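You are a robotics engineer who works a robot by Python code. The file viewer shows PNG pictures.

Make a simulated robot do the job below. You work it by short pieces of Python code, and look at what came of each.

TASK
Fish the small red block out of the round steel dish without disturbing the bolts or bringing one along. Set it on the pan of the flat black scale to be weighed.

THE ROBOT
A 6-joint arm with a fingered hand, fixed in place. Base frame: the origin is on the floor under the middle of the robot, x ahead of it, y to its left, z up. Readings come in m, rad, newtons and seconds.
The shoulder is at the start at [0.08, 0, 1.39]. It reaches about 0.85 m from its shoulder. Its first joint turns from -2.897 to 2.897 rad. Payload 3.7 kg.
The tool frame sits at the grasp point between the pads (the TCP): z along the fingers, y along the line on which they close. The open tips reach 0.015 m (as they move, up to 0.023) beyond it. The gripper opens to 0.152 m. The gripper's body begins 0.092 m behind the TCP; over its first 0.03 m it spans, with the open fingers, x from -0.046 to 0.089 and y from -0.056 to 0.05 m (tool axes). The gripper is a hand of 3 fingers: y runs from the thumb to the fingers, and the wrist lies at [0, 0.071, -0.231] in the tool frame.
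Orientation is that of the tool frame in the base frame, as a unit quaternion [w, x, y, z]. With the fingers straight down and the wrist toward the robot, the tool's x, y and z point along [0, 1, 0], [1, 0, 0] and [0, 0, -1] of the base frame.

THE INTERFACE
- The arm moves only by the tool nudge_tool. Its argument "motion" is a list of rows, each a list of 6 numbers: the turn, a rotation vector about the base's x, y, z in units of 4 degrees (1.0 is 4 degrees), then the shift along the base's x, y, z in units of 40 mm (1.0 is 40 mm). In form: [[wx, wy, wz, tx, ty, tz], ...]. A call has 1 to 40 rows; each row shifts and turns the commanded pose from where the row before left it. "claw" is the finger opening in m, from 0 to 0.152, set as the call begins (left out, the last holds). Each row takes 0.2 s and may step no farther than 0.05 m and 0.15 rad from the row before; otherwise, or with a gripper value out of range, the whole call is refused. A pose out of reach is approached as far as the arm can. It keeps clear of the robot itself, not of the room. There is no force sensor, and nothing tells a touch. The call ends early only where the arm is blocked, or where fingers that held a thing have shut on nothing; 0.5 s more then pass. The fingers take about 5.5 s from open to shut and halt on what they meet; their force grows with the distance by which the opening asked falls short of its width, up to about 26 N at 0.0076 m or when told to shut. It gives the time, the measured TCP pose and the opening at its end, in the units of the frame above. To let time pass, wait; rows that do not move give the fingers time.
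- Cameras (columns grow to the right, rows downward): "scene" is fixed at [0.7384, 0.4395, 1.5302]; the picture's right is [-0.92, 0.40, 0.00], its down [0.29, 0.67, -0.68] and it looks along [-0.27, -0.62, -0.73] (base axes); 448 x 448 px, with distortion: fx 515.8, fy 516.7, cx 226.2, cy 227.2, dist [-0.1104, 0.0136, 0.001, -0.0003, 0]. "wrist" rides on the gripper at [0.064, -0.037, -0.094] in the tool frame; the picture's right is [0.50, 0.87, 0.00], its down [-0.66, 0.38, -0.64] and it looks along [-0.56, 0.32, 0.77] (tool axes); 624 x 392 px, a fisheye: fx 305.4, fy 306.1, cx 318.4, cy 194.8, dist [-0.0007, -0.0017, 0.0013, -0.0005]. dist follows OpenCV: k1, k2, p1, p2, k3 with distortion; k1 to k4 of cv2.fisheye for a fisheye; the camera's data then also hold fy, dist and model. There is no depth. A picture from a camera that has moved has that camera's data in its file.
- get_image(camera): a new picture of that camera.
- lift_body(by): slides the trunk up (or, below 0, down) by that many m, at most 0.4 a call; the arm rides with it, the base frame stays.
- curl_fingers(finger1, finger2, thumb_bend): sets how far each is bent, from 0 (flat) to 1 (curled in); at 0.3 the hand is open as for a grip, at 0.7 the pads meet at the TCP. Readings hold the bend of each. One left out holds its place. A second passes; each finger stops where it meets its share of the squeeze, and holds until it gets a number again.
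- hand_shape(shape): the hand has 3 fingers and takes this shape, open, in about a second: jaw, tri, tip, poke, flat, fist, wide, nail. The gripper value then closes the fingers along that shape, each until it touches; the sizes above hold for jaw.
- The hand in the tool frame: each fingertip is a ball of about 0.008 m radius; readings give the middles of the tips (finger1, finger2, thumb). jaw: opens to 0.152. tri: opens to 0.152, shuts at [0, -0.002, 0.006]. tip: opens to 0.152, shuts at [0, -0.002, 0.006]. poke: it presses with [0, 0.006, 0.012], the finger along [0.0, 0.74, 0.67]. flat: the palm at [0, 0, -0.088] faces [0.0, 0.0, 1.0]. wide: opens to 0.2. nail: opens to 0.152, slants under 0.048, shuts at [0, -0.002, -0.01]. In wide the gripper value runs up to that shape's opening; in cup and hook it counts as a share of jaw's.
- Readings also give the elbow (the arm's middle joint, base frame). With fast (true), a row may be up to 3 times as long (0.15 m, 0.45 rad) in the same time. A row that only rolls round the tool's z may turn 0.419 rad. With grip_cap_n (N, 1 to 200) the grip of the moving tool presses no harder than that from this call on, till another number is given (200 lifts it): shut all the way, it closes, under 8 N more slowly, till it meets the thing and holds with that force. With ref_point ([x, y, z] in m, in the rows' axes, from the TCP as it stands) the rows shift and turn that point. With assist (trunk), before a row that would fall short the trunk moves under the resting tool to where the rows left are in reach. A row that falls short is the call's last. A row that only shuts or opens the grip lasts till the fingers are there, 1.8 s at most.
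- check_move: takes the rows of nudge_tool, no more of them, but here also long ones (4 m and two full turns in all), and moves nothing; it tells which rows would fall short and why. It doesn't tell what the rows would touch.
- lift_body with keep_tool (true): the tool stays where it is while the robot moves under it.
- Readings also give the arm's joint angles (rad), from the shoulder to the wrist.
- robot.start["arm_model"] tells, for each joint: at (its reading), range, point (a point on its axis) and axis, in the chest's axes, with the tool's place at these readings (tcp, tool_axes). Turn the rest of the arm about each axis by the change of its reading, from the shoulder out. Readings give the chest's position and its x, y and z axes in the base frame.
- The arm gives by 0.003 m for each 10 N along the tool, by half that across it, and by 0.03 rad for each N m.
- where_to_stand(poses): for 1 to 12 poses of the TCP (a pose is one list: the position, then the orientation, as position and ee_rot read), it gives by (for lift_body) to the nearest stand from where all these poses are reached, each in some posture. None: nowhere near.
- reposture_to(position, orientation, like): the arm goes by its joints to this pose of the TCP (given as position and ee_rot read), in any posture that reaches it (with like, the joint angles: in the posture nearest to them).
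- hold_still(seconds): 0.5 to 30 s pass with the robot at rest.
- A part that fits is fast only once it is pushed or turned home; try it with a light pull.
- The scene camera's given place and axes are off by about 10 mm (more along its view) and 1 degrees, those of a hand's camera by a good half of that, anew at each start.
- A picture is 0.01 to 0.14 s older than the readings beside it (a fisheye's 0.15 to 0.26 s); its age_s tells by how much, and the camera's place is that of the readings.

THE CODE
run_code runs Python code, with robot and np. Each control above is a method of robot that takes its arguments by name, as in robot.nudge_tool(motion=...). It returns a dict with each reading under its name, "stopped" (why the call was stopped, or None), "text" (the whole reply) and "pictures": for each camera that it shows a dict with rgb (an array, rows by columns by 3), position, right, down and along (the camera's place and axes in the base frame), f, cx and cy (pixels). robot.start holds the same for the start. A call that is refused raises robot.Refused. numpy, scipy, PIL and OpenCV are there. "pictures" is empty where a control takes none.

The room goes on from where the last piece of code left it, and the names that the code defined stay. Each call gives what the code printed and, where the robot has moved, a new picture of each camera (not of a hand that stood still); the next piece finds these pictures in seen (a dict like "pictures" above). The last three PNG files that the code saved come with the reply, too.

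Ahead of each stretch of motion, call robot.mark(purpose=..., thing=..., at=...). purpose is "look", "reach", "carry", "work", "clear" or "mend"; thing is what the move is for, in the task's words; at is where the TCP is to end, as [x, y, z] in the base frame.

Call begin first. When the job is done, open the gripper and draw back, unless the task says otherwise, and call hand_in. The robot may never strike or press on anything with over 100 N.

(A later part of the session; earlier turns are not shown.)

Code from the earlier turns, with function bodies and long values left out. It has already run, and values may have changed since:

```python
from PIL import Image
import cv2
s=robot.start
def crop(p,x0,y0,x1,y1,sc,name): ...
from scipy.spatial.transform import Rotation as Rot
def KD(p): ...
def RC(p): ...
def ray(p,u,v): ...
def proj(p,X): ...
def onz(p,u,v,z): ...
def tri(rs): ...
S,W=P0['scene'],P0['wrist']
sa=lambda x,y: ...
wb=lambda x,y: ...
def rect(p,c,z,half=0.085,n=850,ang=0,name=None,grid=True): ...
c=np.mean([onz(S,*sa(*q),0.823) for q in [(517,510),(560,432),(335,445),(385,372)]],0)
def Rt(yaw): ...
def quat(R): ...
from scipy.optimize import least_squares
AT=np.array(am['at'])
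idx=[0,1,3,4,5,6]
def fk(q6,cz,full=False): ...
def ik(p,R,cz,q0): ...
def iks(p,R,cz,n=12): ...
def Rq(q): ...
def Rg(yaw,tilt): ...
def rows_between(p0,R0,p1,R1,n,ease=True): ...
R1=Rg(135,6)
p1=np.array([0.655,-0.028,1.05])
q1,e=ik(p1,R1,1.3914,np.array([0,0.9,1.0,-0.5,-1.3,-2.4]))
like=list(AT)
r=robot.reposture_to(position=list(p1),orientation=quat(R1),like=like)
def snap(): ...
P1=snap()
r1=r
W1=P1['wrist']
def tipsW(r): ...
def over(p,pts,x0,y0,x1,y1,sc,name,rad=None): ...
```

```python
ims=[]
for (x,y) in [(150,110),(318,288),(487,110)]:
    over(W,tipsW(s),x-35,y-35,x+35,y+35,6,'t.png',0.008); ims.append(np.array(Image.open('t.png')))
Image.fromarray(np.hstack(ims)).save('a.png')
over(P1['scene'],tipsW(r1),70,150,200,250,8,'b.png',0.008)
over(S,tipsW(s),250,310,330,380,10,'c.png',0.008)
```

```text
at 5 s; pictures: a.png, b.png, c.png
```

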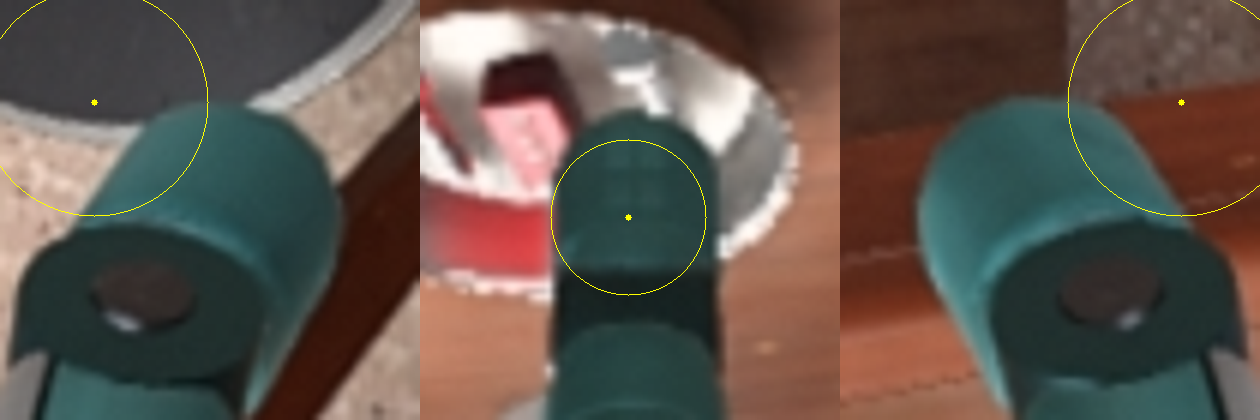

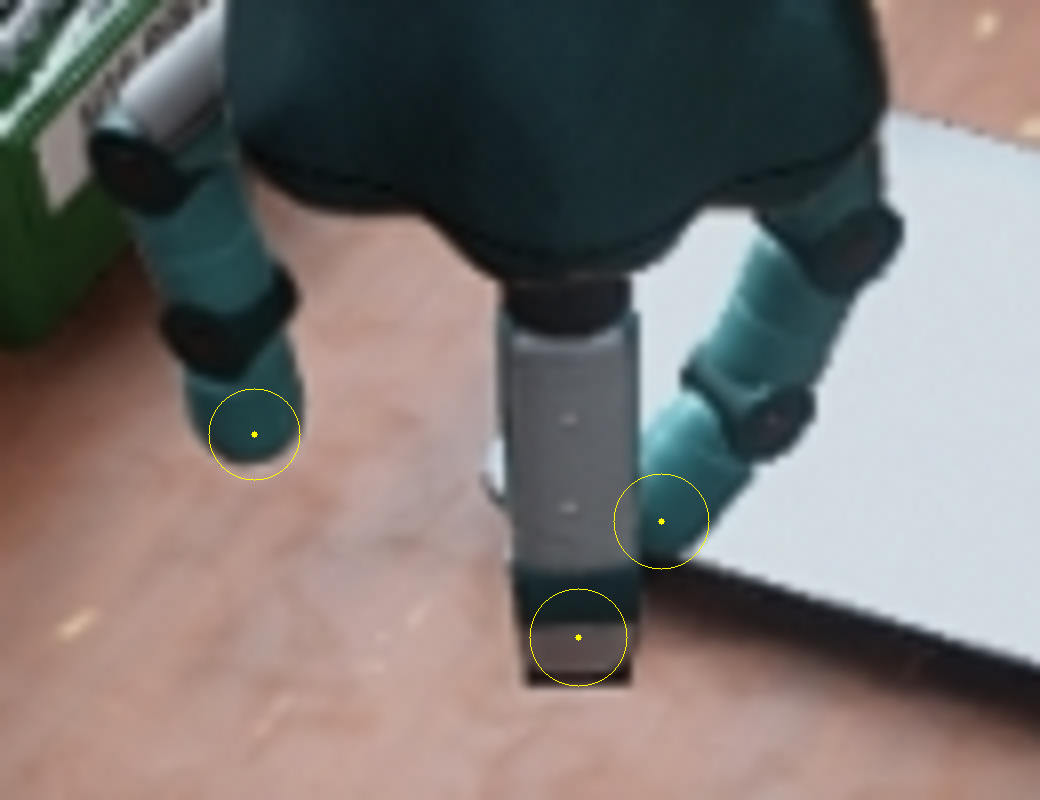

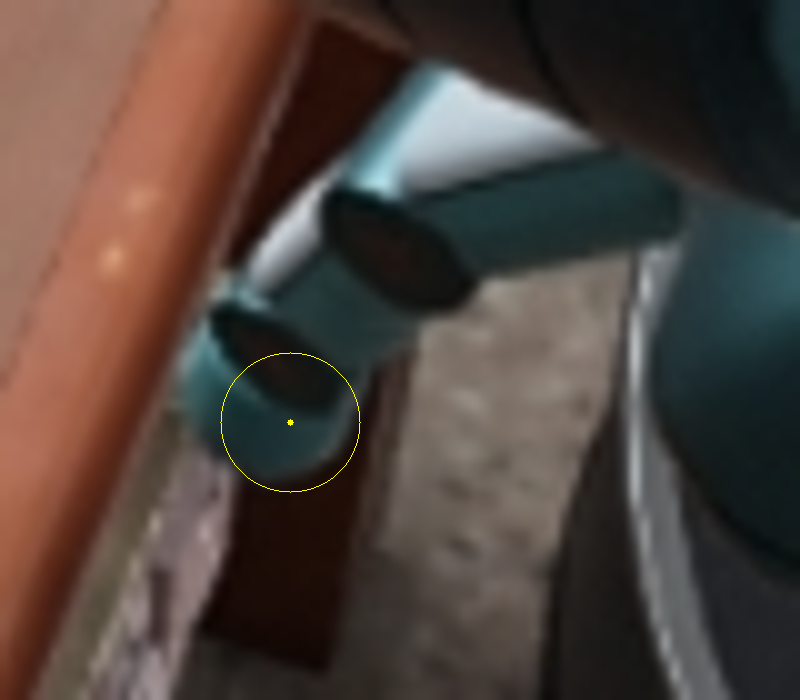

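```python
robot.mark(purpose="reach",thing="small red block",at=[0.671,-0.028,0.825])
r2=robot.lift_body(by=-0.12);print(r2['text'])
P2=snap();W2=P2['wrist']
crop(W2,0,0,624,392,2,'a.png')
crop(W2,235,15,365,135,8,'b.png')
```

```text
clock: 7.3
position: [0.655, -0.0274, 0.9316]
ee_rot: [0.022, -0.381, 0.923, -0.048]
gripper_width: 0.0543
shape: fingers
bend: [0.66, 0.66, 0.44]
fingertips: [[0.0135, 0.0083, 0.0062], [-0.0143, 0.0077, 0.0067], [0.0001, -0.0605, 0.0058]]
joint angles: [-0.075, 0.782, 0.0, 1.311, -0.578, -1.51, -2.417]
elbow: [0.3414, 0.0215, 1.0575]
trunk travel left (down, up): [-0.631, 0.209]
chest position: [0.0008, 0.0005, 1.2704]
chest axes: [[1.0, 0.0, 0.0002], [0.0, 1.0, 0.0], [-0.0002, 0.0, 1.0]]
at 7 s; pictures: scene, wrist, a.png, b.png
```

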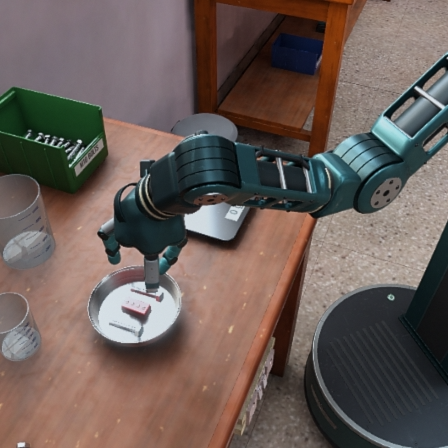

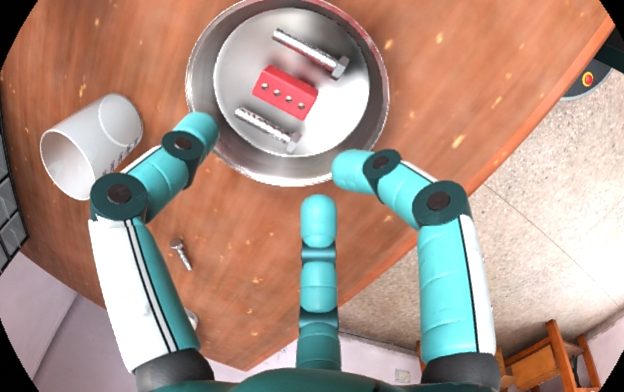

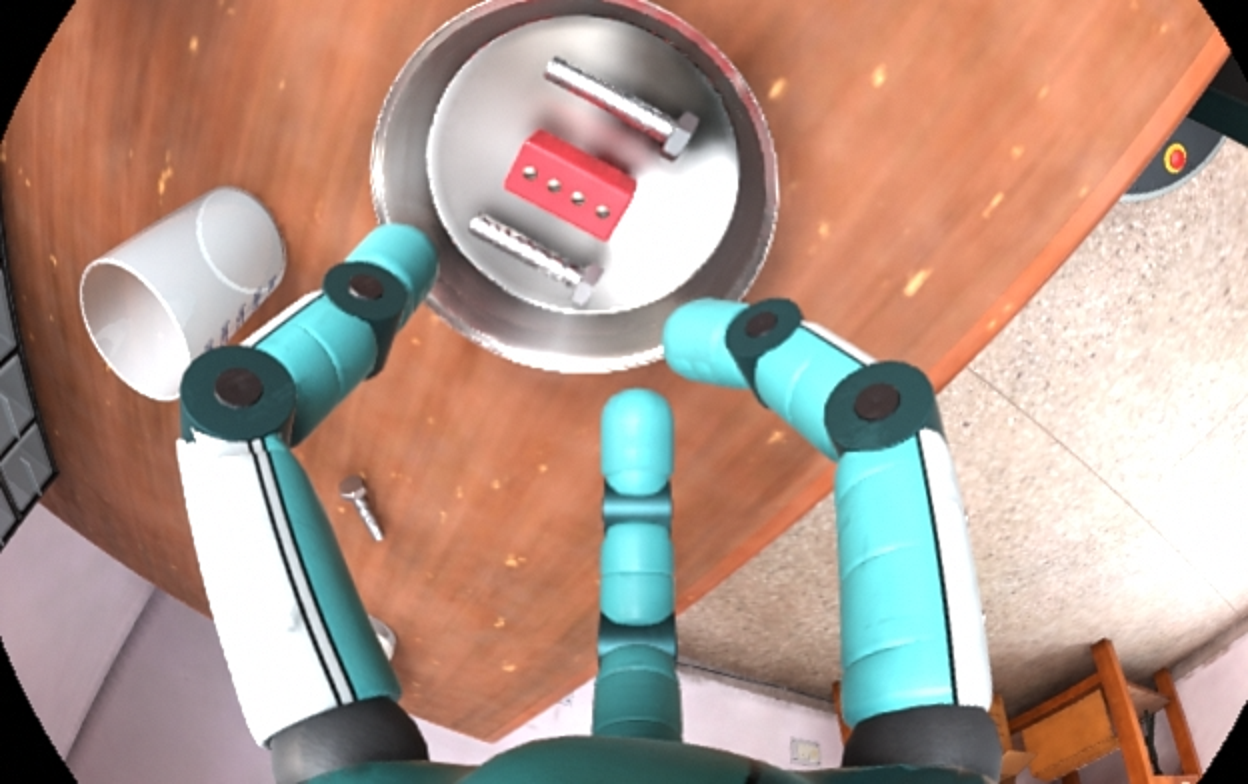

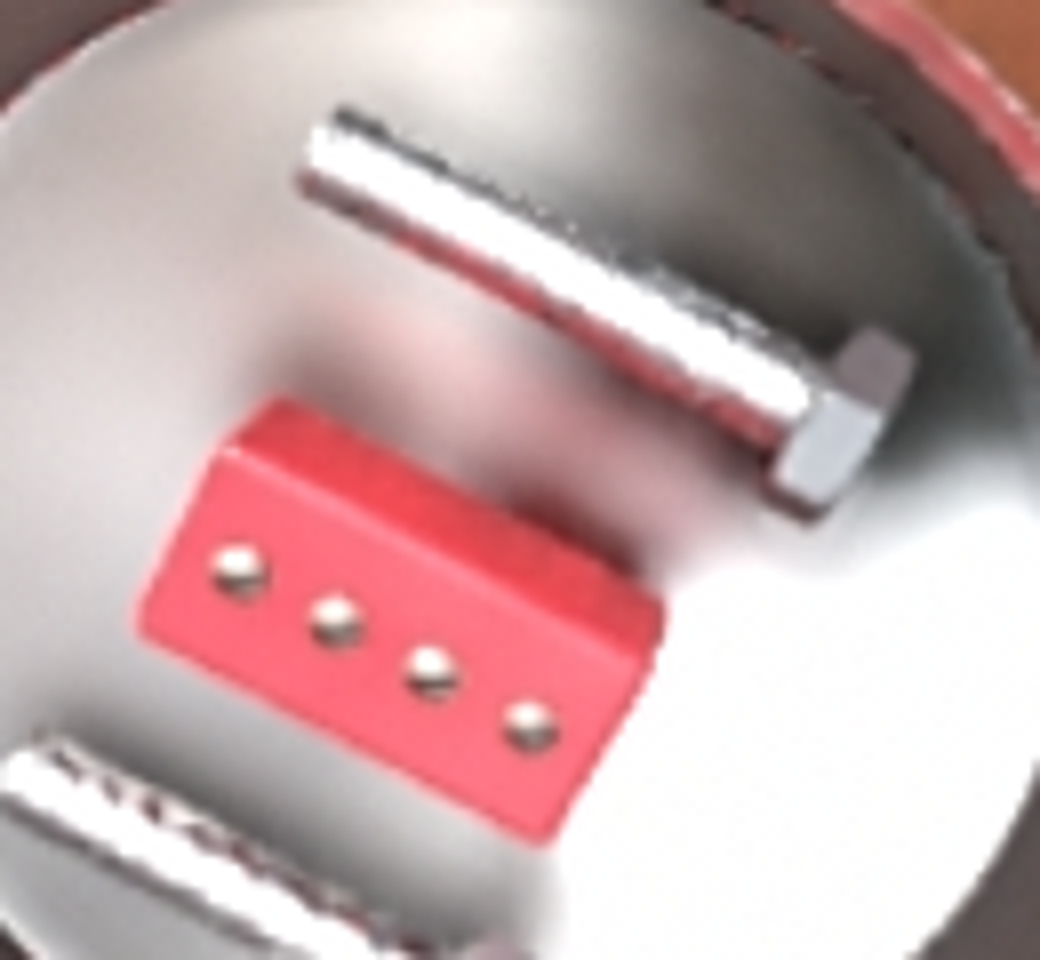

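```python
camT_R=Rq(s['ee_rot']).T@RC(W); camT_p=Rq(s['ee_rot']).T@(W['position']-np.array(s['position']))
for rr,ww in ((s,W),(r1,W1),(r2,W2)):
    print(Rq(rr['ee_rot']).T@(ww['position']-np.array(rr['position'])))
def corr(p,x):
    q=dict(p);R=RC(p);q['position']=np.array(p['position'])+R@x[:3];R=R@Rot.from_rotvec(x[3:6]).as_matrix()
    q['right'],q['down'],q['along']=R.T;return q
tipobs=[(W,tipsW(s)[2],(115+222/6-.5,75+222/6-.5)),(W,tipsW(s)[1],(283+(636-420)/6-.5,253+194/6-.5)),(W,tipsW(s)[0],(452+(1038-840)/6-.5,75+218/6-.5)),
 (W1,tipsW(r1)[2],(160+192/5-.5,90+211/5-.5)),(W1,tipsW(r1)[0],(160+955/5-.5,90+399/5-.5)),(W1,tipsW(r1)[1],(160+794/5-.5,90+611/5-.5))]
def f(x):
    return np.r_[np.concatenate([proj(corr(p,x),X)[0]-uv for p,X,uv in tipobs])/1.5,x[:3]/[.006,.006,.012],x[3:]/.01]
o=least_squares(f,np.zeros(6),x_scale=.01);print(o.x,o.fun);xw=o.x
ims=[rect(corr(p,xw),(0.66,0.02),0.805,half=0.25,n=600,grid=False) for p in (W,W1,W2)]+[rect(S,(0.66,0.02),0.805,half=0.25,n=600,grid=False)]
Image.fromarray(np.vstack([np.hstack(ims[:2]),np.hstack(ims[2:])])).save('a.png')
```

```text
[ 0.0646 -0.0371 -0.0945]
[ 0.0639 -0.0362 -0.094 ]
[ 0.0643 -0.0367 -0.0938]
[-0.0013 -0.0029 -0.019   0.0032  0.005   0.0067] [ 1.0658  0.4393 -0.035   0.3271  1.1803 -0.2184 -0.562  -0.2802 -0.954
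  1.1878 -0.4225 -1.5796 -0.2195 -0.4854 -1.5815  0.3173  0.5018  0.6699]
at 7 s; pictures: a.png
```

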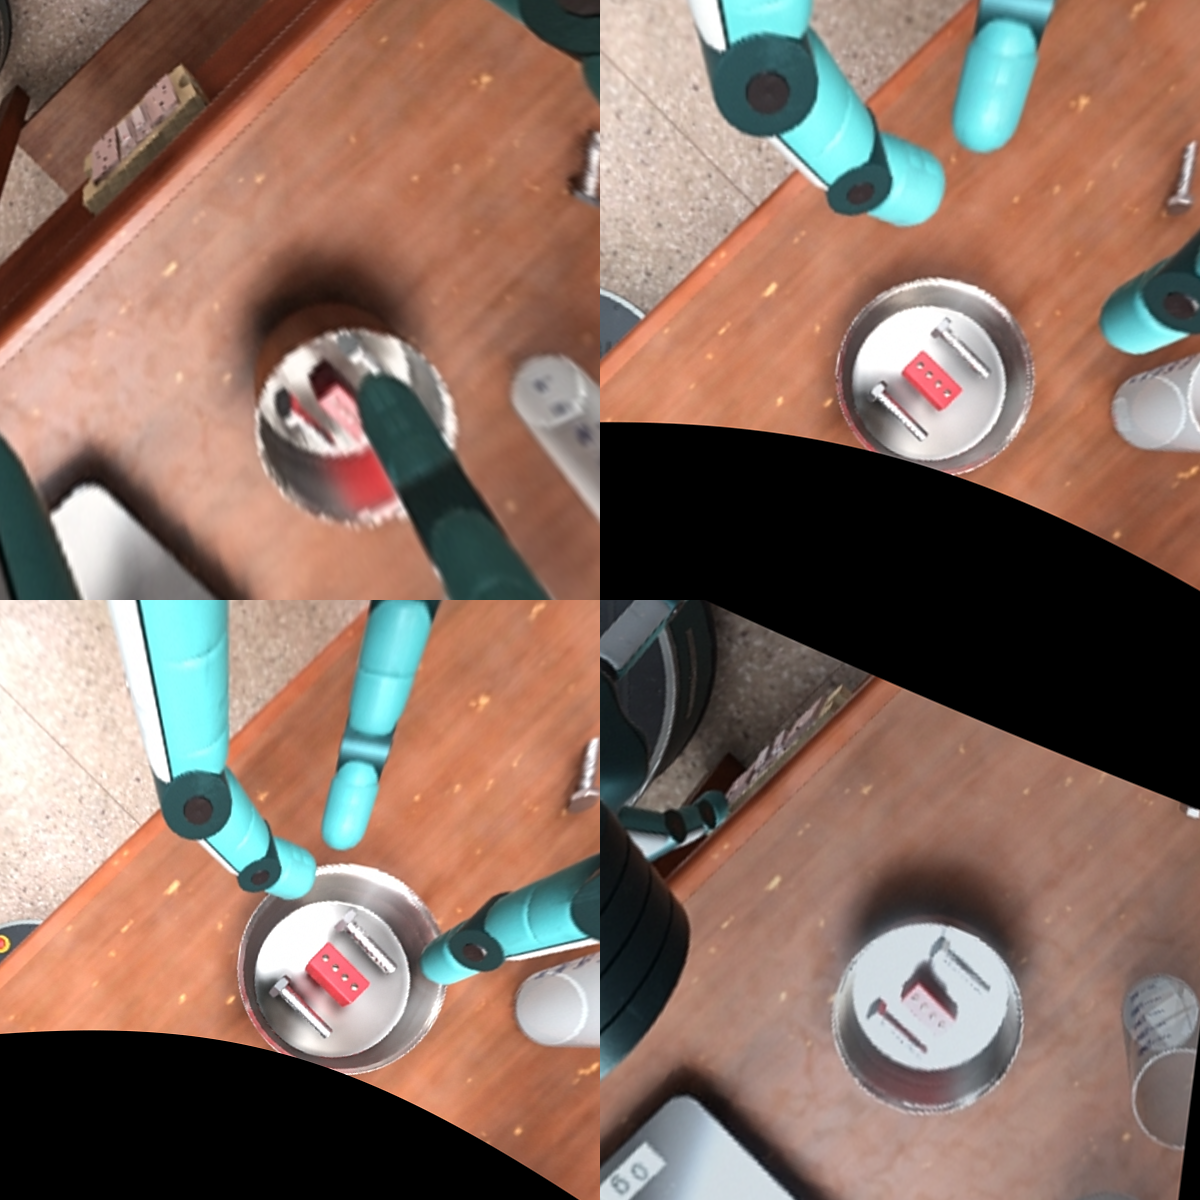

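```python
from scipy import ndimage as ndi
cams=[W,W1,W2,S]
def refine(p,uv,rad=4):
    g=p['rgb'][...,:2].astype(float).sum(-1); g=ndi.gaussian_filter(g,0.8)-ndi.median_filter(g,15)
    u,v=uv
    for _ in range(4):
        yy,xx=np.mgrid[int(v)-rad-1:int(v)+rad+3,int(u)-rad-1:int(u)+rad+3]
        w=g[yy,xx]*((xx-u)**2+(yy-v)**2<=rad*rad); w=np.clip(w-0.4*w.max(),0,None)
        u,v=(w*xx).sum()/w.sum(),(w*yy).sum()/w.sum()
    return np.array([u,v])
sp=[{0:(170,268),1:(770,289),2:(172,886),3:(773,883)},
    {0:(483,80),1:(1081,102),2:(482,701)},
    {0:(412,37),1:(1013,61),2:(412,661),3:(1014,657)},
    {0:(191,184),1:(793,207),3:(795,803)},
    {0:(177,377),1:(777,400),2:(177,999),3:(777,999)},
    {0:(232,383),1:(833,402),2:(234,1000)},
    {1:(728,283),2:(129,880),3:(731,876)},
    {0:(472,6),1:(1072,30),2:(473,629)},
    {0:(356,102),3:(961,720)}]
del sp[2][3]
obs=[]
for k,d in enumerate(sp):
    for ci,(x,y) in d.items():
        X=np.array([0.66+((x%600)/599-.5)*.5,0.02-((y%600)/599-.5)*.5,0.805])
        uv=proj(corr(cams[ci],xw) if ci<3 else S,X)[0]; u2=refine(cams[ci],uv,6 if k<2 else 3);obs.append((k,ci,u2)); print(k,ci,uv.round(1),(u2-uv).round(1))
w1=lambda x,y:np.array((255+x/9-.5,5+y/9-.5)); w2=lambda x,y:np.array((235+x/8-.5,15+y/8-.5))
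# block model pts: (u sign, v sign, top?)
bobs=[(2,(1,1,1),w2(130,630)),(2,(-1,1,1),w2(545,853)),(2,(1,-1,1),w2(222,445)),(2,(-1,-1,1),w2(650,668)),(2,(1,-1,0),w2(280,392)),(2,(-1,-1,0),w2(668,595)),
      (1,(1,1,1),w1(248,482)),(1,(-1,1,1),w1(570,655)),(1,(1,-1,0),w1(358,312)),(1,(-1,-1,0),w1(667,478)),
      (3,(-1,1,1),sa(517,512)),(3,(-1,-1,1),sa(560,432)),(3,(1,1,1),sa(332,445)),(3,(-1,-1,0),sa(570,470)),
      (0,(-1,1,1),wb(522,392)),(0,(-1,-1,1),wb(422,408)),(0,(-1,1,0),wb(520,332)),(0,(-1,-1,0),wb(432,345))]
def bpt(b,k):
    e1=np.array([np.cos(b[3]),np.sin(b[3]),0]);e2=np.array([-e1[1],e1[0],0])
    return np.array(b[:3])+e1*k[0]*b[4]/2+e2*k[1]*b[5]/2-np.array([0,0,b[6]*(1-k[2])])
stip=[(tipsW(r1)[2],(70+246/8-.5,150+413/8-.5)),(tipsW(s)[1],(250+262/10-.5,310+403/10-.5))]
def unpack(x):
    cs=[corr(corr(c_,x[:6]),x[20+6*i:26+6*i]) if c_['model']=='fisheye' else corr(c_,x[6:12]) for i,c_ in enumerate(cams)]
    return cs,x[12],x[13:20],x[20+6*len(cams):].reshape(-1,2)
def F(x):
    cs,zt,b,pts=unpack(x)
    r=[(proj(corr(p,x[:6]),X)[0]-uv)/2 for p,X,uv in tipobs]
    r+=[(proj(cs[3],X)[0]-uv)/1.2 for X,uv in stip]
    r+=[(proj(cs[ci],np.r_[pts[k],zt])[0]-uv)/0.5 for k,ci,uv in obs]
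    r+=[(proj(cs[ci],bpt(b,k))[0]-uv)/0.7 for ci,k,uv in bobs]
    r+=[x[:3]/[.006,.006,.012],x[3:6]/.01,x[6:9]/[.01,.01,.02],x[9:12]/.017,(x[20:20+6*len(cams)].reshape(-1,6)/([.0007]*3+[.002]*3)).ravel()]
    return np.concatenate(r)
pts0=[onz(corr(cams[ci],xw),*uv,0.8)[:2] for k in range(len(sp)) for (kk,ci,uv) in [next(o for o in obs if o[0]==k)]]
x0=np.r_[xw,np.zeros(6),0.795,0.687,-0.045,0.815,-np.pi/4,.043,.021,.015,np.zeros(6*len(cams)),np.ravel(pts0)]
o=least_squares(F,x0,x_scale=.01,loss='soft_l1');X=o.x
sd=np.sqrt(np.diag(np.linalg.inv(o.jac.T@o.jac)))
print(X[:6],X[6:12],'\ntable',X[12],sd[12],'\nblock',X[13:20],sd[13:20]);print(o.fun.round(1))
```

```text
0 0 [251.7 206.7] [-0.   0.2]
0 1 [428.9  96.7] [-0.3  0.1]
0 2 [457.9 141.8] [-1.6  0.4]
0 3 [230.6 328.6] [-0.3  0.4]
1 0 [451.  202.2] [1.1 0. ]
1 1 [272.3 222.6] [-0.8  0.2]
1 2 [255.7 280.4] [-0.5  0.1]
2 0 [441.  169.9] [0.2 5.1]
2 1 [311.7 233.2] [3.5 4.6]
2 2 [304.  292.1] [3.9 0.5]
3 0 [282.5 178.1] [2.4 2.1]
3 1 [419.8 147.4] [ 1.9 -0.2]
3 3 [237.2 367. ] [ 1.4 -1. ]
4 0 [235.8 242.7] [0.8 0.3]
4 1 [412.6  22.7] [-1.8 -0.1]
4 2 [443.9  36.2] [-4.7  1.5]
4 3 [206.4 285. ] [-2.   1.9]
5 0 [259.6 253.4] [-1.2 -2.4]
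5 1 [371.9  28. ] [ 3.7 -0.8]
5 2 [384.  44.] [3.4 0.7]
6 1 [455.9  96.6] [2.6 3.9]
6 2 [493.6 141.1] [1.8 6.2]
6 3 [251.7 324. ] [1.3 2. ]
7 0 [474.5 172. ] [ 4.1 -4.3]
7 1 [288.6 247.4] [1.9 3.2]
7 2 [276.6 304.4] [3.3 2.2]
8 0 [393.1 183.1] [0.8 3.3]
Traceback (most recent call last):
  File "code12", line 26, in <module>
    uv=proj(corr(cams[ci],xw) if ci<3 else S,X)[0]; u2=refine(cams[ci],uv,6 if k<2 else 3);obs.append((k,ci,u2)); print(k,ci,uv.round(1),(u2-uv).round(1))
                                                       ~~~~~~^^^^^^^^^^^^^^^^^^^^^^^^^^^^^
  File "code12", line 9, in refine
    w=g[yy,xx]*((xx-u)**2+(yy-v)**2<=rad*rad); w=np.clip(w-0.4*w.max(),0,None)
      ~^^^^^^^
IndexError: index 448 is out of bounds for axis 0 with size 448
at 7 s; pictures: none, as the robot has not moved
```

```python
N=1000;H=0.25;C0=(0.66,0.02);Z0=0.795
def hp(im):
    g=im[...,:2].astype(np.float32).sum(-1)+20; return np.clip(ndi.gaussian_filter(g,2.0)/ndi.gaussian_filter(g,9)-1,-.08,.25).astype(np.float32)
RI=[rect(corr(p,xw) if p['model']=='fisheye' else p,C0,Z0,half=H,n=N,grid=False) for p in cams];HP=[hp(i) for i in RI]
def wood(im):
    im=im.astype(int);return ndi.minimum_filter((im[...,0]>im[...,1]+15)&(im[...,1]>im[...,2]+3)&(im[...,0]>100),31)
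MK=[wood(i) for i in RI]
pk=np.argwhere((HP[1]==ndi.maximum_filter(HP[1],25))&(HP[1]>0.045)&MK[1])
sp=[];obs=[]
toX=lambda x,y:np.array([C0[0]+(x/(N-1)-.5)*2*H,C0[1]-(y/(N-1)-.5)*2*H,Z0])
for y,x in pk:
    if min(x,y)<45 or max(x,y)>N-45: continue
    T=HP[1][y-18:y+19,x-18:x+19];d={1:(x,y,1)}
    for ci in (0,2,3):
        m=cv2.matchTemplate(HP[ci][y-44:y+45,x-44:x+45],T,cv2.TM_CCOEFF_NORMED);j,i=np.unravel_index(m.argmax(),m.shape)
        if m.max()>0.68 and MK[ci][y+j-26,x+i-26]: d[ci]=(x+i-26,y+j-26,round(float(m.max()),2))
    if len(d)>1:
        sp.append(d);print(len(sp)-1,x,y,{ci:(int(v[0]-x),int(v[1]-y),v[2]) for ci,v in d.items() if ci!=1})
```

```text
0 524 62 {2: (-19, 19, 0.88)}
1 919 87 {2: (6, -9, 0.95)}
2 485 105 {2: (9, -10, 0.81)}
3 816 152 {0: (12, -11, 0.98), 2: (6, -9, 0.99)}
4 797 156 {0: (12, -11, 0.97), 2: (5, -9, 0.97)}
5 593 252 {0: (8, -8, 0.95), 3: (9, 6, 0.96)}
6 870 260 {0: (12, -11, 0.92), 2: (6, -8, 0.98)}
7 827 294 {0: (11, -13, 0.92), 2: (6, -9, 0.99)}
8 771 302 {0: (9, -10, 0.97), 2: (6, -9, 0.99), 3: (12, 8, 0.95)}
9 304 308 {0: (18, 25, 0.84)}
10 701 320 {0: (7, -10, 0.96), 2: (5, -8, 0.99), 3: (10, 7, 0.99)}
11 258 326 {2: (-26, 25, 0.83)}
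12 888 329 {0: (10, -11, 0.89), 2: (6, -8, 0.97)}
13 907 338 {0: (10, -10, 0.91), 2: (6, -8, 0.98)}
14 260 360 {0: (8, -13, 0.87), 2: (-21, 19, 0.9)}
15 226 383 {0: (21, 26, 0.83), 2: (8, -9, 0.92)}
16 323 390 {0: (7, -7, 0.96), 3: (6, 7, 0.99)}
17 806 413 {0: (8, -11, 0.95), 2: (6, -8, 0.98), 3: (12, 9, 0.96)}
18 198 414 {0: (8, -11, 0.82), 2: (3, -6, 0.92)}
19 180 431 {0: (7, -11, 0.84)}
20 161 450 {0: (26, 21, 0.82)}
21 417 464 {0: (6, -6, 0.78), 3: (3, 10, 0.79)}
22 284 469 {0: (8, -8, 0.99), 3: (5, 8, 1.0)}
23 142 474 {0: (-15, 12, 0.88), 2: (4, -7, 0.96)}
24 113 495 {0: (3, -5, 0.9), 2: (1, -3, 0.94)}
25 773 515 {0: (5, -12, 0.87), 3: (10, 11, 0.91)}
26 738 534 {0: (4, -12, 0.88), 3: (9, 11, 0.94)}
27 360 541 {0: (6, -10, 0.94), 2: (4, -7, 0.97), 3: (5, 9, 0.97)}
28 813 545 {0: (6, -13, 0.96), 3: (11, 11, 0.95)}
29 101 546 {2: (1, -7, 0.97)}
30 197 546 {0: (9, -8, 0.88), 2: (2, -7, 0.99), 3: (5, 8, 0.99)}
31 175 589 {0: (10, -11, 0.84), 2: (1, -6, 0.98), 3: (5, 7, 0.98)}
32 820 600 {0: (3, -10, 0.94), 3: (26, -2, 0.93)}
33 872 612 {0: (2, -11, 0.87), 3: (15, 7, 0.9)}
34 844 633 {0: (4, -13, 0.91), 2: (-16, 14, 0.73), 3: (-9, -26, 0.74)}
35 145 640 {0: (12, -13, 0.72), 2: (1, -6, 0.98)}
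36 381 664 {0: (7, -16, 0.77)}
37 296 665 {0: (7, -13, 0.95), 3: (4, 8, 0.98)}
38 379 665 {0: (7, -16, 0.84), 2: (4, -6, 0.97)}
39 380 665 {0: (7, -16, 0.81), 2: (4, -6, 0.96)}
40 381 665 {0: (7, -16, 0.78)}
41 378 666 {0: (7, -16, 0.88), 2: (4, -6, 0.98)}
42 379 666 {0: (7, -16, 0.85), 2: (4, -6, 0.97)}
43 380 666 {0: (7, -16, 0.82), 2: (4, -6, 0.96)}
44 381 666 {0: (7, -16, 0.78)}
45 377 667 {0: (7, -16, 0.9), 2: (4, -6, 0.99)}
46 378 667 {0: (7, -16, 0.88), 2: (4, -6, 0.98)}
47 379 667 {0: (7, -16, 0.86), 2: (4, -6, 0.97)}
48 380 667 {0: (7, -16, 0.83), 2: (4, -6, 0.96)}
49 381 667 {0: (7, -16, 0.79)}
50 376 668 {0: (7, -16, 0.91), 2: (4, -6, 0.99)}
51 377 668 {0: (7, -16, 0.9), 2: (4, -6, 0.99)}
52 378 668 {0: (7, -16, 0.89), 2: (4, -6, 0.98)}
53 379 668 {0: (7, -16, 0.87), 2: (4, -6, 0.97)}
54 380 668 {0: (7, -16, 0.84), 2: (4, -6, 0.96)}
55 381 668 {0: (7, -16, 0.81)}
56 376 669 {0: (7, -16, 0.91), 2: (4, -6, 0.99)}
57 377 669 {0: (7, -16, 0.91), 2: (4, -6, 0.99)}
58 378 669 {0: (7, -16, 0.89), 2: (4, -6, 0.98)}
59 379 669 {0: (7, -16, 0.88), 2: (4, -6, 0.97)}
60 380 669 {0: (7, -16, 0.85), 2: (4, -6, 0.96)}
61 381 669 {0: (7, -16, 0.82)}
62 375 670 {0: (7, -16, 0.92), 2: (4, -6, 0.99)}
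63 376 670 {0: (7, -16, 0.91), 2: (4, -6, 0.99)}
64 377 670 {0: (7, -16, 0.91), 2: (4, -6, 0.99)}
65 378 670 {0: (7, -16, 0.9), 2: (4, -6, 0.98)}
66 379 670 {0: (7, -16, 0.88), 2: (4, -6, 0.97)}
67 380 670 {0: (7, -16, 0.86), 2: (4, -6, 0.96)}
68 375 671 {0: (7, -16, 0.92), 2: (4, -6, 0.99)}
69 376 671 {0: (7, -16, 0.92), 2: (4, -6, 0.99)}
70 377 671 {0: (7, -16, 0.91), 2: (4, -6, 0.99)}
71 378 671 {0: (7, -16, 0.91), 2: (4, -6, 0.98)}
72 379 671 {0: (7, -16, 0.89), 2: (4, -6, 0.97)}
73 380 671 {0: (7, -16, 0.87), 2: (4, -6, 0.96)}
74 375 672 {0: (7, -16, 0.92), 2: (4, -6, 0.99)}
75 376 672 {0: (7, -16, 0.92), 2: (4, -6, 0.99)}
76 377 672 {0: (7, -16, 0.92), 2: (4, -6, 0.99)}
77 378 672 {0: (7, -16, 0.91), 2: (4, -6, 0.98)}
78 813 675 {0: (3, -14, 0.76), 2: (7, -6, 0.98), 3: (9, 14, 0.92)}
79 790 807 {2: (7, -5, 0.98), 3: (6, 14, 0.83)}
80 876 892 {0: (2, -26, 0.74), 2: (-17, 14, 0.75)}
at 7 s; pictures: none, as the robot has not moved
```

```python
good=[sp[i] for i in (3,5,6,7,8,10,12,16,17,22,26,27,28,30,31,37,74,78,79)]
obs=[(k,ci,proj(corr(cams[ci],xw) if ci<3 else S,toX(v[0],v[1]))[0]) for k,d in enumerate(good) for ci,v in d.items()]
pts0=[toX(*d[1][:2])[:2] for d in good]
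w1=lambda x,y:np.array((255+x/9-.5,5+y/9-.5)); w2=lambda x,y:np.array((235+x/8-.5,15+y/8-.5))
bobs=[(2,(1,1,1),w2(130,630)),(2,(-1,1,1),w2(545,853)),(2,(1,-1,1),w2(222,445)),(2,(-1,-1,1),w2(650,668)),(2,(1,-1,0),w2(280,392)),(2,(-1,-1,0),w2(668,595)),
      (1,(1,1,1),w1(248,482)),(1,(-1,1,1),w1(570,655)),(1,(1,-1,0),w1(358,312)),(1,(-1,-1,0),w1(667,478)),
      (3,(-1,1,1),sa(517,512)),(3,(-1,-1,1),sa(560,432)),(3,(1,1,1),sa(332,445)),(3,(-1,-1,0),sa(570,470)),
      (0,(-1,1,1),wb(522,392)),(0,(-1,-1,1),wb(422,408)),(0,(-1,1,0),wb(520,332)),(0,(-1,-1,0),wb(432,345))]
def bpt(b,k):
    e1=np.array([np.cos(b[3]),np.sin(b[3]),0]);e2=np.array([-e1[1],e1[0],0])
    return np.array(b[:3])+e1*k[0]*b[4]/2+e2*k[1]*b[5]/2-np.array([0,0,b[6]*(1-k[2])])
stip=[(tipsW(r1)[2],(70+246/8-.5,150+413/8-.5)),(tipsW(s)[1],(250+262/10-.5,310+403/10-.5))]
def unpack(x):
    cs=[corr(corr(c_,x[:6]),x[20+6*i:26+6*i]) if c_['model']=='fisheye' else corr(c_,x[6:12]) for i,c_ in enumerate(cams)]
    return cs,x[12],x[13:20],x[20+6*len(cams):].reshape(-1,2)
TW=2
def F(x):
    cs,zt,b,pts=unpack(x)
    r=[(proj(corr(p,x[:6]),X)[0]-uv)/TW for p,X,uv in tipobs]
    r+=[(proj(cs[3],X)[0]-uv)/(.6*TW) for X,uv in stip]
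    r+=[(proj(cs[ci],np.r_[pts[k],zt])[0]-uv)/0.4 for k,ci,uv in obs]
    r+=[(proj(cs[ci],bpt(b,k))[0]-uv)/0.7 for ci,k,uv in bobs]
    r+=[x[:3]/[.006,.006,.012],x[3:6]/.01,x[6:9]/[.01,.01,.02],x[9:12]/.017,(x[20:20+6*len(cams)].reshape(-1,6)/([.0007]*3+[.002]*3)).ravel()]
    return np.concatenate(r)
def solve():
    x0=np.r_[xw,np.zeros(6),0.795,0.687,-0.045,0.815,-np.pi/4,.043,.021,.015,np.zeros(6*len(cams)),np.ravel(pts0)]
    o=least_squares(F,x0,x_scale=.01);o=least_squares(F,o.x,x_scale=.01,loss='soft_l1',max_nfev=20);X=o.x
    sd=np.sqrt(np.diag(np.linalg.inv(o.jac.T@o.jac)))
    print(X[:6],sd[:6],X[6:12],'\ntable',X[12],sd[12],'\nblock',X[13:20],sd[13:20],o.cost);return o
TW=200;o=solve();TW=2;o=solve();print(o.fun.round(1))
```

```text
[ 0.0007 -0.0008 -0.0216 -0.0092 -0.0031  0.0009] [0.0023 0.0052 0.0072 0.0025 0.0055 0.0065] [ 0.0017  0.0056  0.0058  0.0055 -0.0023 -0.0094] 
table 0.8054772135292042 0.008492399165311167 
block [ 0.6849 -0.0469  0.8389 -0.7771  0.043   0.0209  0.0184] [0.0019 0.002  0.0084 0.0125 0.0006 0.0005 0.0012] 14.411471459118331
[ 0.0001 -0.0044 -0.0198 -0.0088 -0.0024  0.0015] [0.0008 0.0006 0.0012 0.0024 0.0027 0.0034] [ 0.0042  0.0053  0.0048  0.0029 -0.0049 -0.0085] 
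table 0.7996358572928118 0.0014888189274668403 
block [ 0.6854 -0.0484  0.8334 -0.7767  0.0434  0.021   0.0187] [0.0008 0.0009 0.0015 0.0099 0.0005 0.0005 0.0012] 18.922178279699246
[ 1.1  0.3 -0.2 -0.7  0.7  0.3 -0.3 -0.3 -1.1  0.8 -0.6 -1.6 -0.  -0.9
  0.9  0.2 -0.1 -0.2  0.4 -0.1  0.2 -0.3  0.1 -0.2 -0.1 -0.3 -0.3  0.
 -0.1 -0.1 -0.1 -0.2 -0.   0.1  0.   0.7 -0.8  0.4 -0.2  0.2  0.1 -0.1
 -0.  -0.1 -0.  -0.7 -0.   0.7  0.4 -0.   0.1  0.3  0.1  0.2 -0.3 -0.2
  0.1 -0.1  0.1 -0.1 -0.1 -0.1  0.1  0.1  0.2 -0.   0.  -0.2 -0.   0.2
 -0.1 -0.1 -0.3  0.   0.2 -0.1  0.  -0.  -0.2 -0.2 -0.2  0.1  0.  -0.1
  0.4  0.3  0.3 -0.1 -0.1 -0.   0.7  0.2  0.5 -0.2 -0.1  0.2 -0.4  0.5
 -0.2  0.1  0.3 -0.3 -0.  -0.1  0.5 -0.7  0.2 -0.3 -0.1  0.1  0.3 -0.2
 -0.3  0.1 -0.4  0.4 -0.1 -0.5  0.3  0.   0.5 -0.1 -0.2 -0.3 -0.2  0.3
 -0.8  0.6 -0.   0.1 -0.3 -0.2  0.3 -0.2 -0.1 -0.1  0.5  0.2 -0.  -0.1
  0.1  0.1 -0.  -0.1  0.2  0.6 -0.4 -1.   0.3 -0.8  0.3 -0.3 -1.1 -0.
  0.6  1.4  0.8  0.4 -0.5 -0.3  0.1  0.2 -0.6  0.2 -0.4  0.3  0.6  0.
 -1.5  0.   0.6  2.5 -0.9  1.4  0.3  1.  -0.1 -0.4 -0.6 -0.1  0.  -0.7
 -1.7 -0.9 -0.2  0.1  0.4  0.5  0.2  0.2 -0.3 -0.5  0.   0.  -0.1 -0.3
 -0.   0.1  0.   0.8 -0.1 -0.7  0.1 -0.4  0.3 -0.8 -0.1  0.6 -0.   0.2
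 -0.  -0.  -0.  -0.   0.  -0. ]
at 7 s; pictures: none, as the robot has not moved
```

```python
X=o.x;cs,zt,B,_=unpack(X)
def quad(z,name,half=0.085):
    ims=[rect(p,B[:2],z,half=half,n=600,ang=B[3]) for p in cs[-4:]]
    Image.fromarray(np.vstack([np.hstack(ims[:2]),np.hstack(ims[2:])])).save(name)
quad(0.813,'a.png');quad(B[2],'b.png',0.05)
```

```text
at 7 s; pictures: a.png, b.png
```

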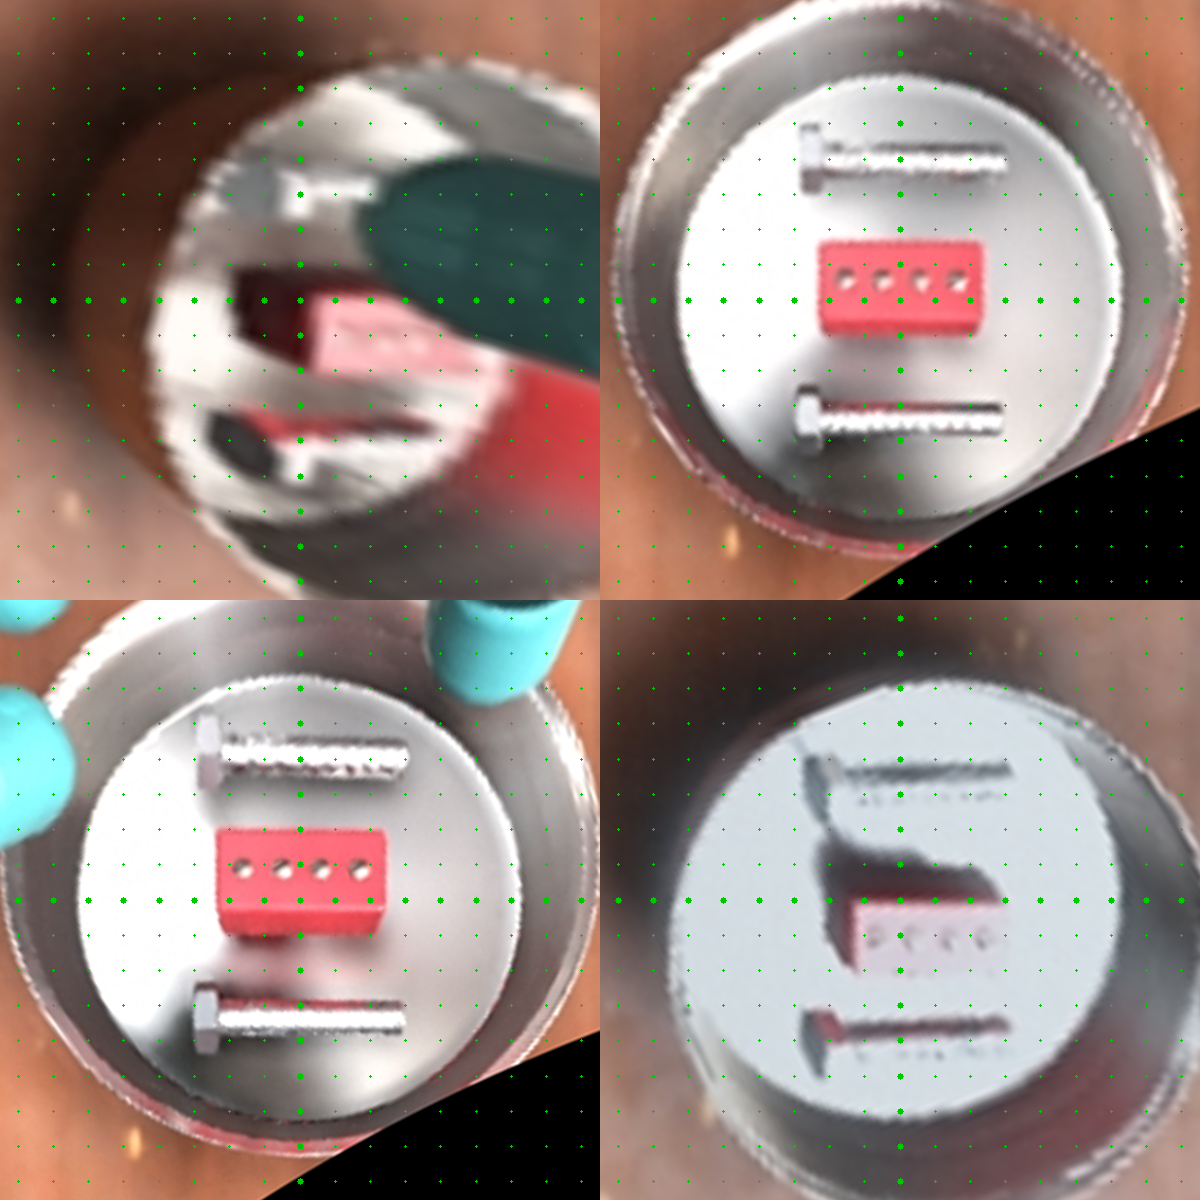

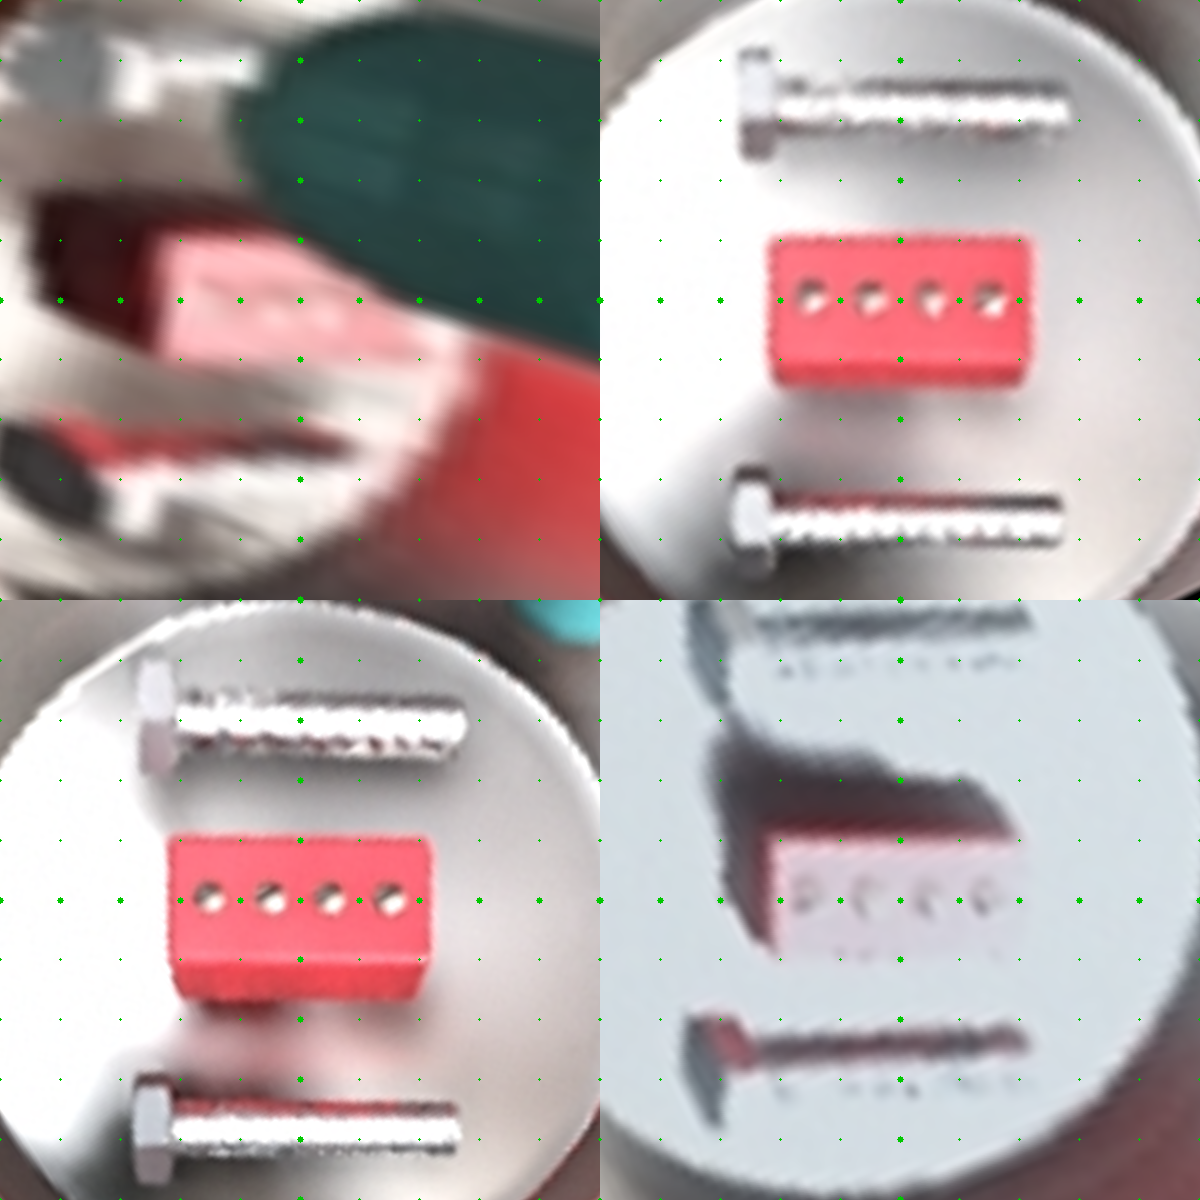

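```python
yaw=np.degrees(B[3])+180;RG_=Rt(yaw)
pg=np.r_[B[:2],0.8318]+RG_[:,1]*0.0255;print(yaw,pg)
pc=np.array([0.655,-0.028,0.931]);Rc=R1
ph=pg+[0,0,0.030]
rows=rows_between(np.array(r2['position']),Rq(r2['ee_rot']),ph,RG_,8)
ck=robot.check_move(motion=rows)['text'];print(ck)
if 'would fall short: row' not in ck:
    robot.mark(purpose="reach",thing="small red block",at=list(pg))
    r3=robot.nudge_tool(motion=rows);print(r3['text'])
    P3=snap();W3=corr(P3['wrist'],X[:6])
    crop(W3,160,40,460,290,4,'a.png');rect(W3,B[:2],B[2],half=0.06,ang=B[3],name='b.png')
    e1=np.array([np.cos(B[3]),np.sin(B[3]),0]);E=np.array([e1,[-e1[1],e1[0],0],[0,0,1]])
    print((tipsW(r3)-B[:3])@E.T)
```

```text
135.50114249809928 [ 0.6672 -0.0306  0.8318]
every row is in reach
fingertips at the last pose, as now bent (base frame): [[0.652, -0.036, 0.854], [0.671, -0.016, 0.854], [0.71, -0.073, 0.854]]
clock: 9.3
position: [0.6658, -0.0321, 0.8598]
ee_rot: [-0.003, -0.389, 0.921, -0.002]
gripper_width: 0.0543
shape: fingers
bend: [0.66, 0.66, 0.44]
fingertips: [[0.0135, 0.0083, 0.0062], [-0.0143, 0.0077, 0.0067], [0.0001, -0.0605, 0.0058]]
joint angles: [-0.035, 0.826, 0.0, 0.976, -0.506, -1.312, -2.33]
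elbow: [0.3547, 0.0104, 1.065]
joints allow a turn about the tool's z of: [0.524, -0.524]
trunk travel left (down, up): [-0.631, 0.209]
chest position: [0.0012, 0.0006, 1.2703]
chest axes: [[1.0, 0.0, -0.0001], [0.0, 1.0, -0.0001], [0.0001, 0.0001, 1.0]]
[[-0.0336 -0.0157  0.0202]
 [-0.0332  0.0121  0.0195]
 [ 0.0351 -0.0019  0.0206]]
at 9 s; pictures: scene, wrist, a.png, b.png
```

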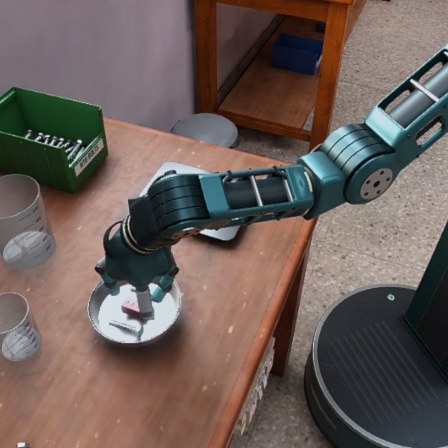

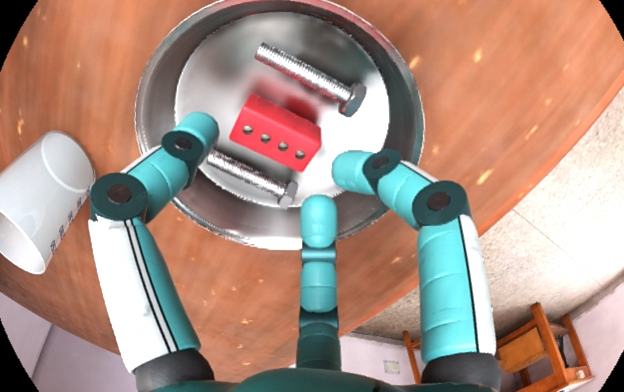

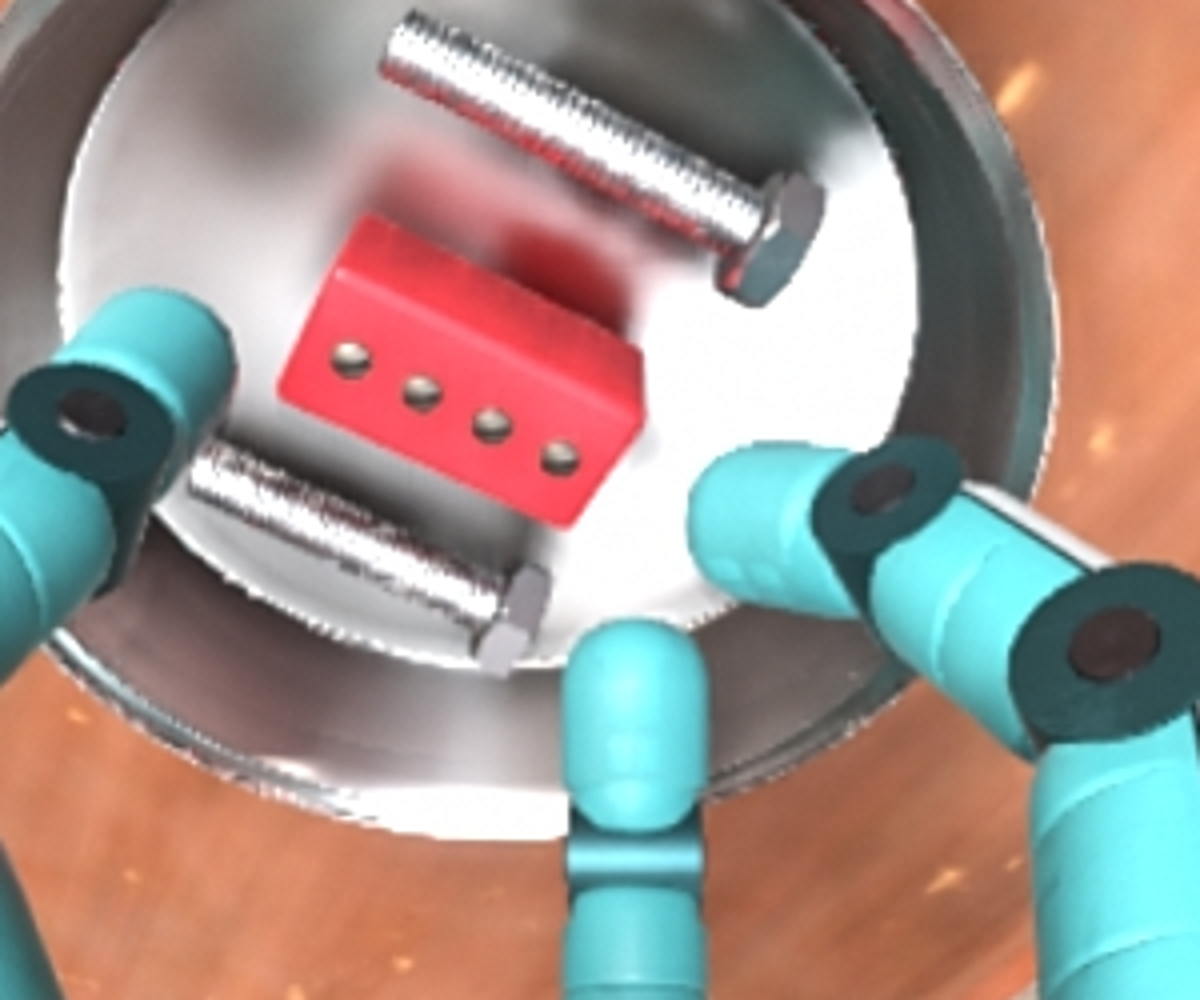

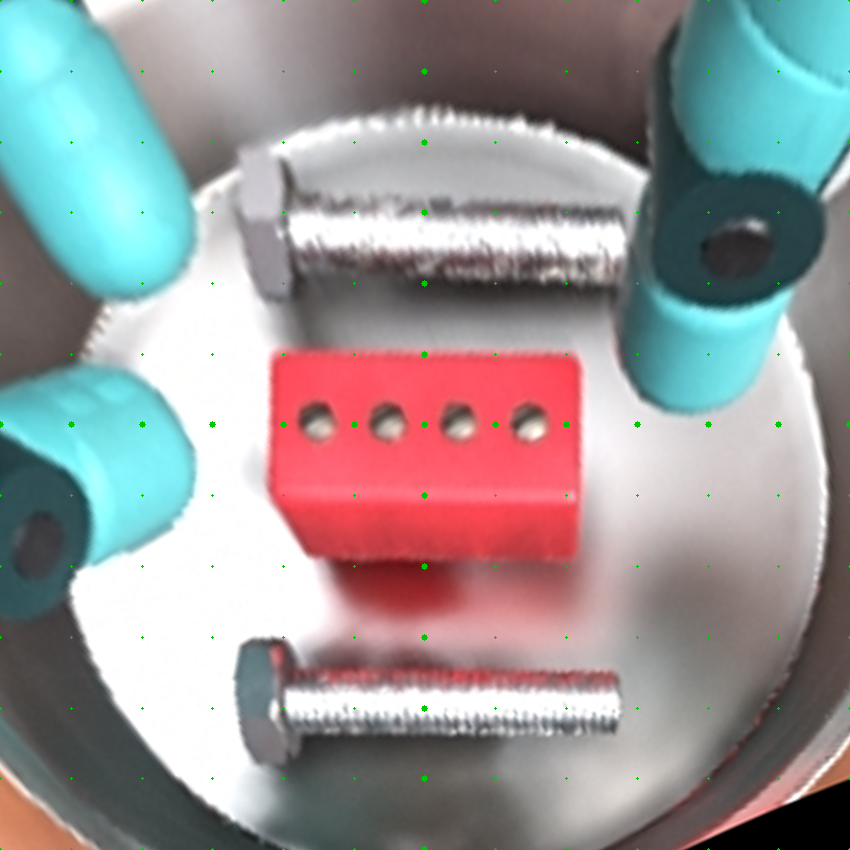

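```python
Rn=Rq(r3['ee_rot'])
rows=rows_between(np.array(r3['position']),Rn,pg+[0,0,0.0002],Rn,5)
r4=robot.nudge_tool(motion=rows,grip_cap_n=8);print(r4['text'])
P4=snap();W4=corr(P4['wrist'],X[:6])
crop(W4,160,40,460,290,4,'a.png');rect(W4,B[:2],B[2],half=0.06,ang=B[3],name='b.png')
print((tipsW(r4)-B[:3])@E.T)
```

```text
clock: 10.5
position: [0.6676, -0.0296, 0.8321]
ee_rot: [-0.003, -0.389, 0.921, -0.002]
gripper_width: 0.0543
shape: fingers
bend: [0.66, 0.66, 0.44]
fingertips: [[0.0135, 0.0083, 0.0062], [-0.0143, 0.0077, 0.0067], [0.0001, -0.0605, 0.0058]]
joint angles: [-0.04, 0.827, 0.0, 0.867, -0.525, -1.222, -2.271]
elbow: [0.3537, 0.0092, 1.0677]
joints allow a turn about the tool's z of: [0.524, -0.524]
trunk travel left (down, up): [-0.631, 0.209]
chest position: [0.0011, 0.0004, 1.2703]
chest axes: [[1.0, 0.0, -0.0001], [0.0, 1.0, 0.0], [0.0001, 0.0, 1.0]]
[[-0.0341 -0.0126 -0.0075]
 [-0.0337  0.0152 -0.0082]
 [ 0.0346  0.0011 -0.0071]]
at 11 s; pictures: scene, wrist, a.png, b.png
```

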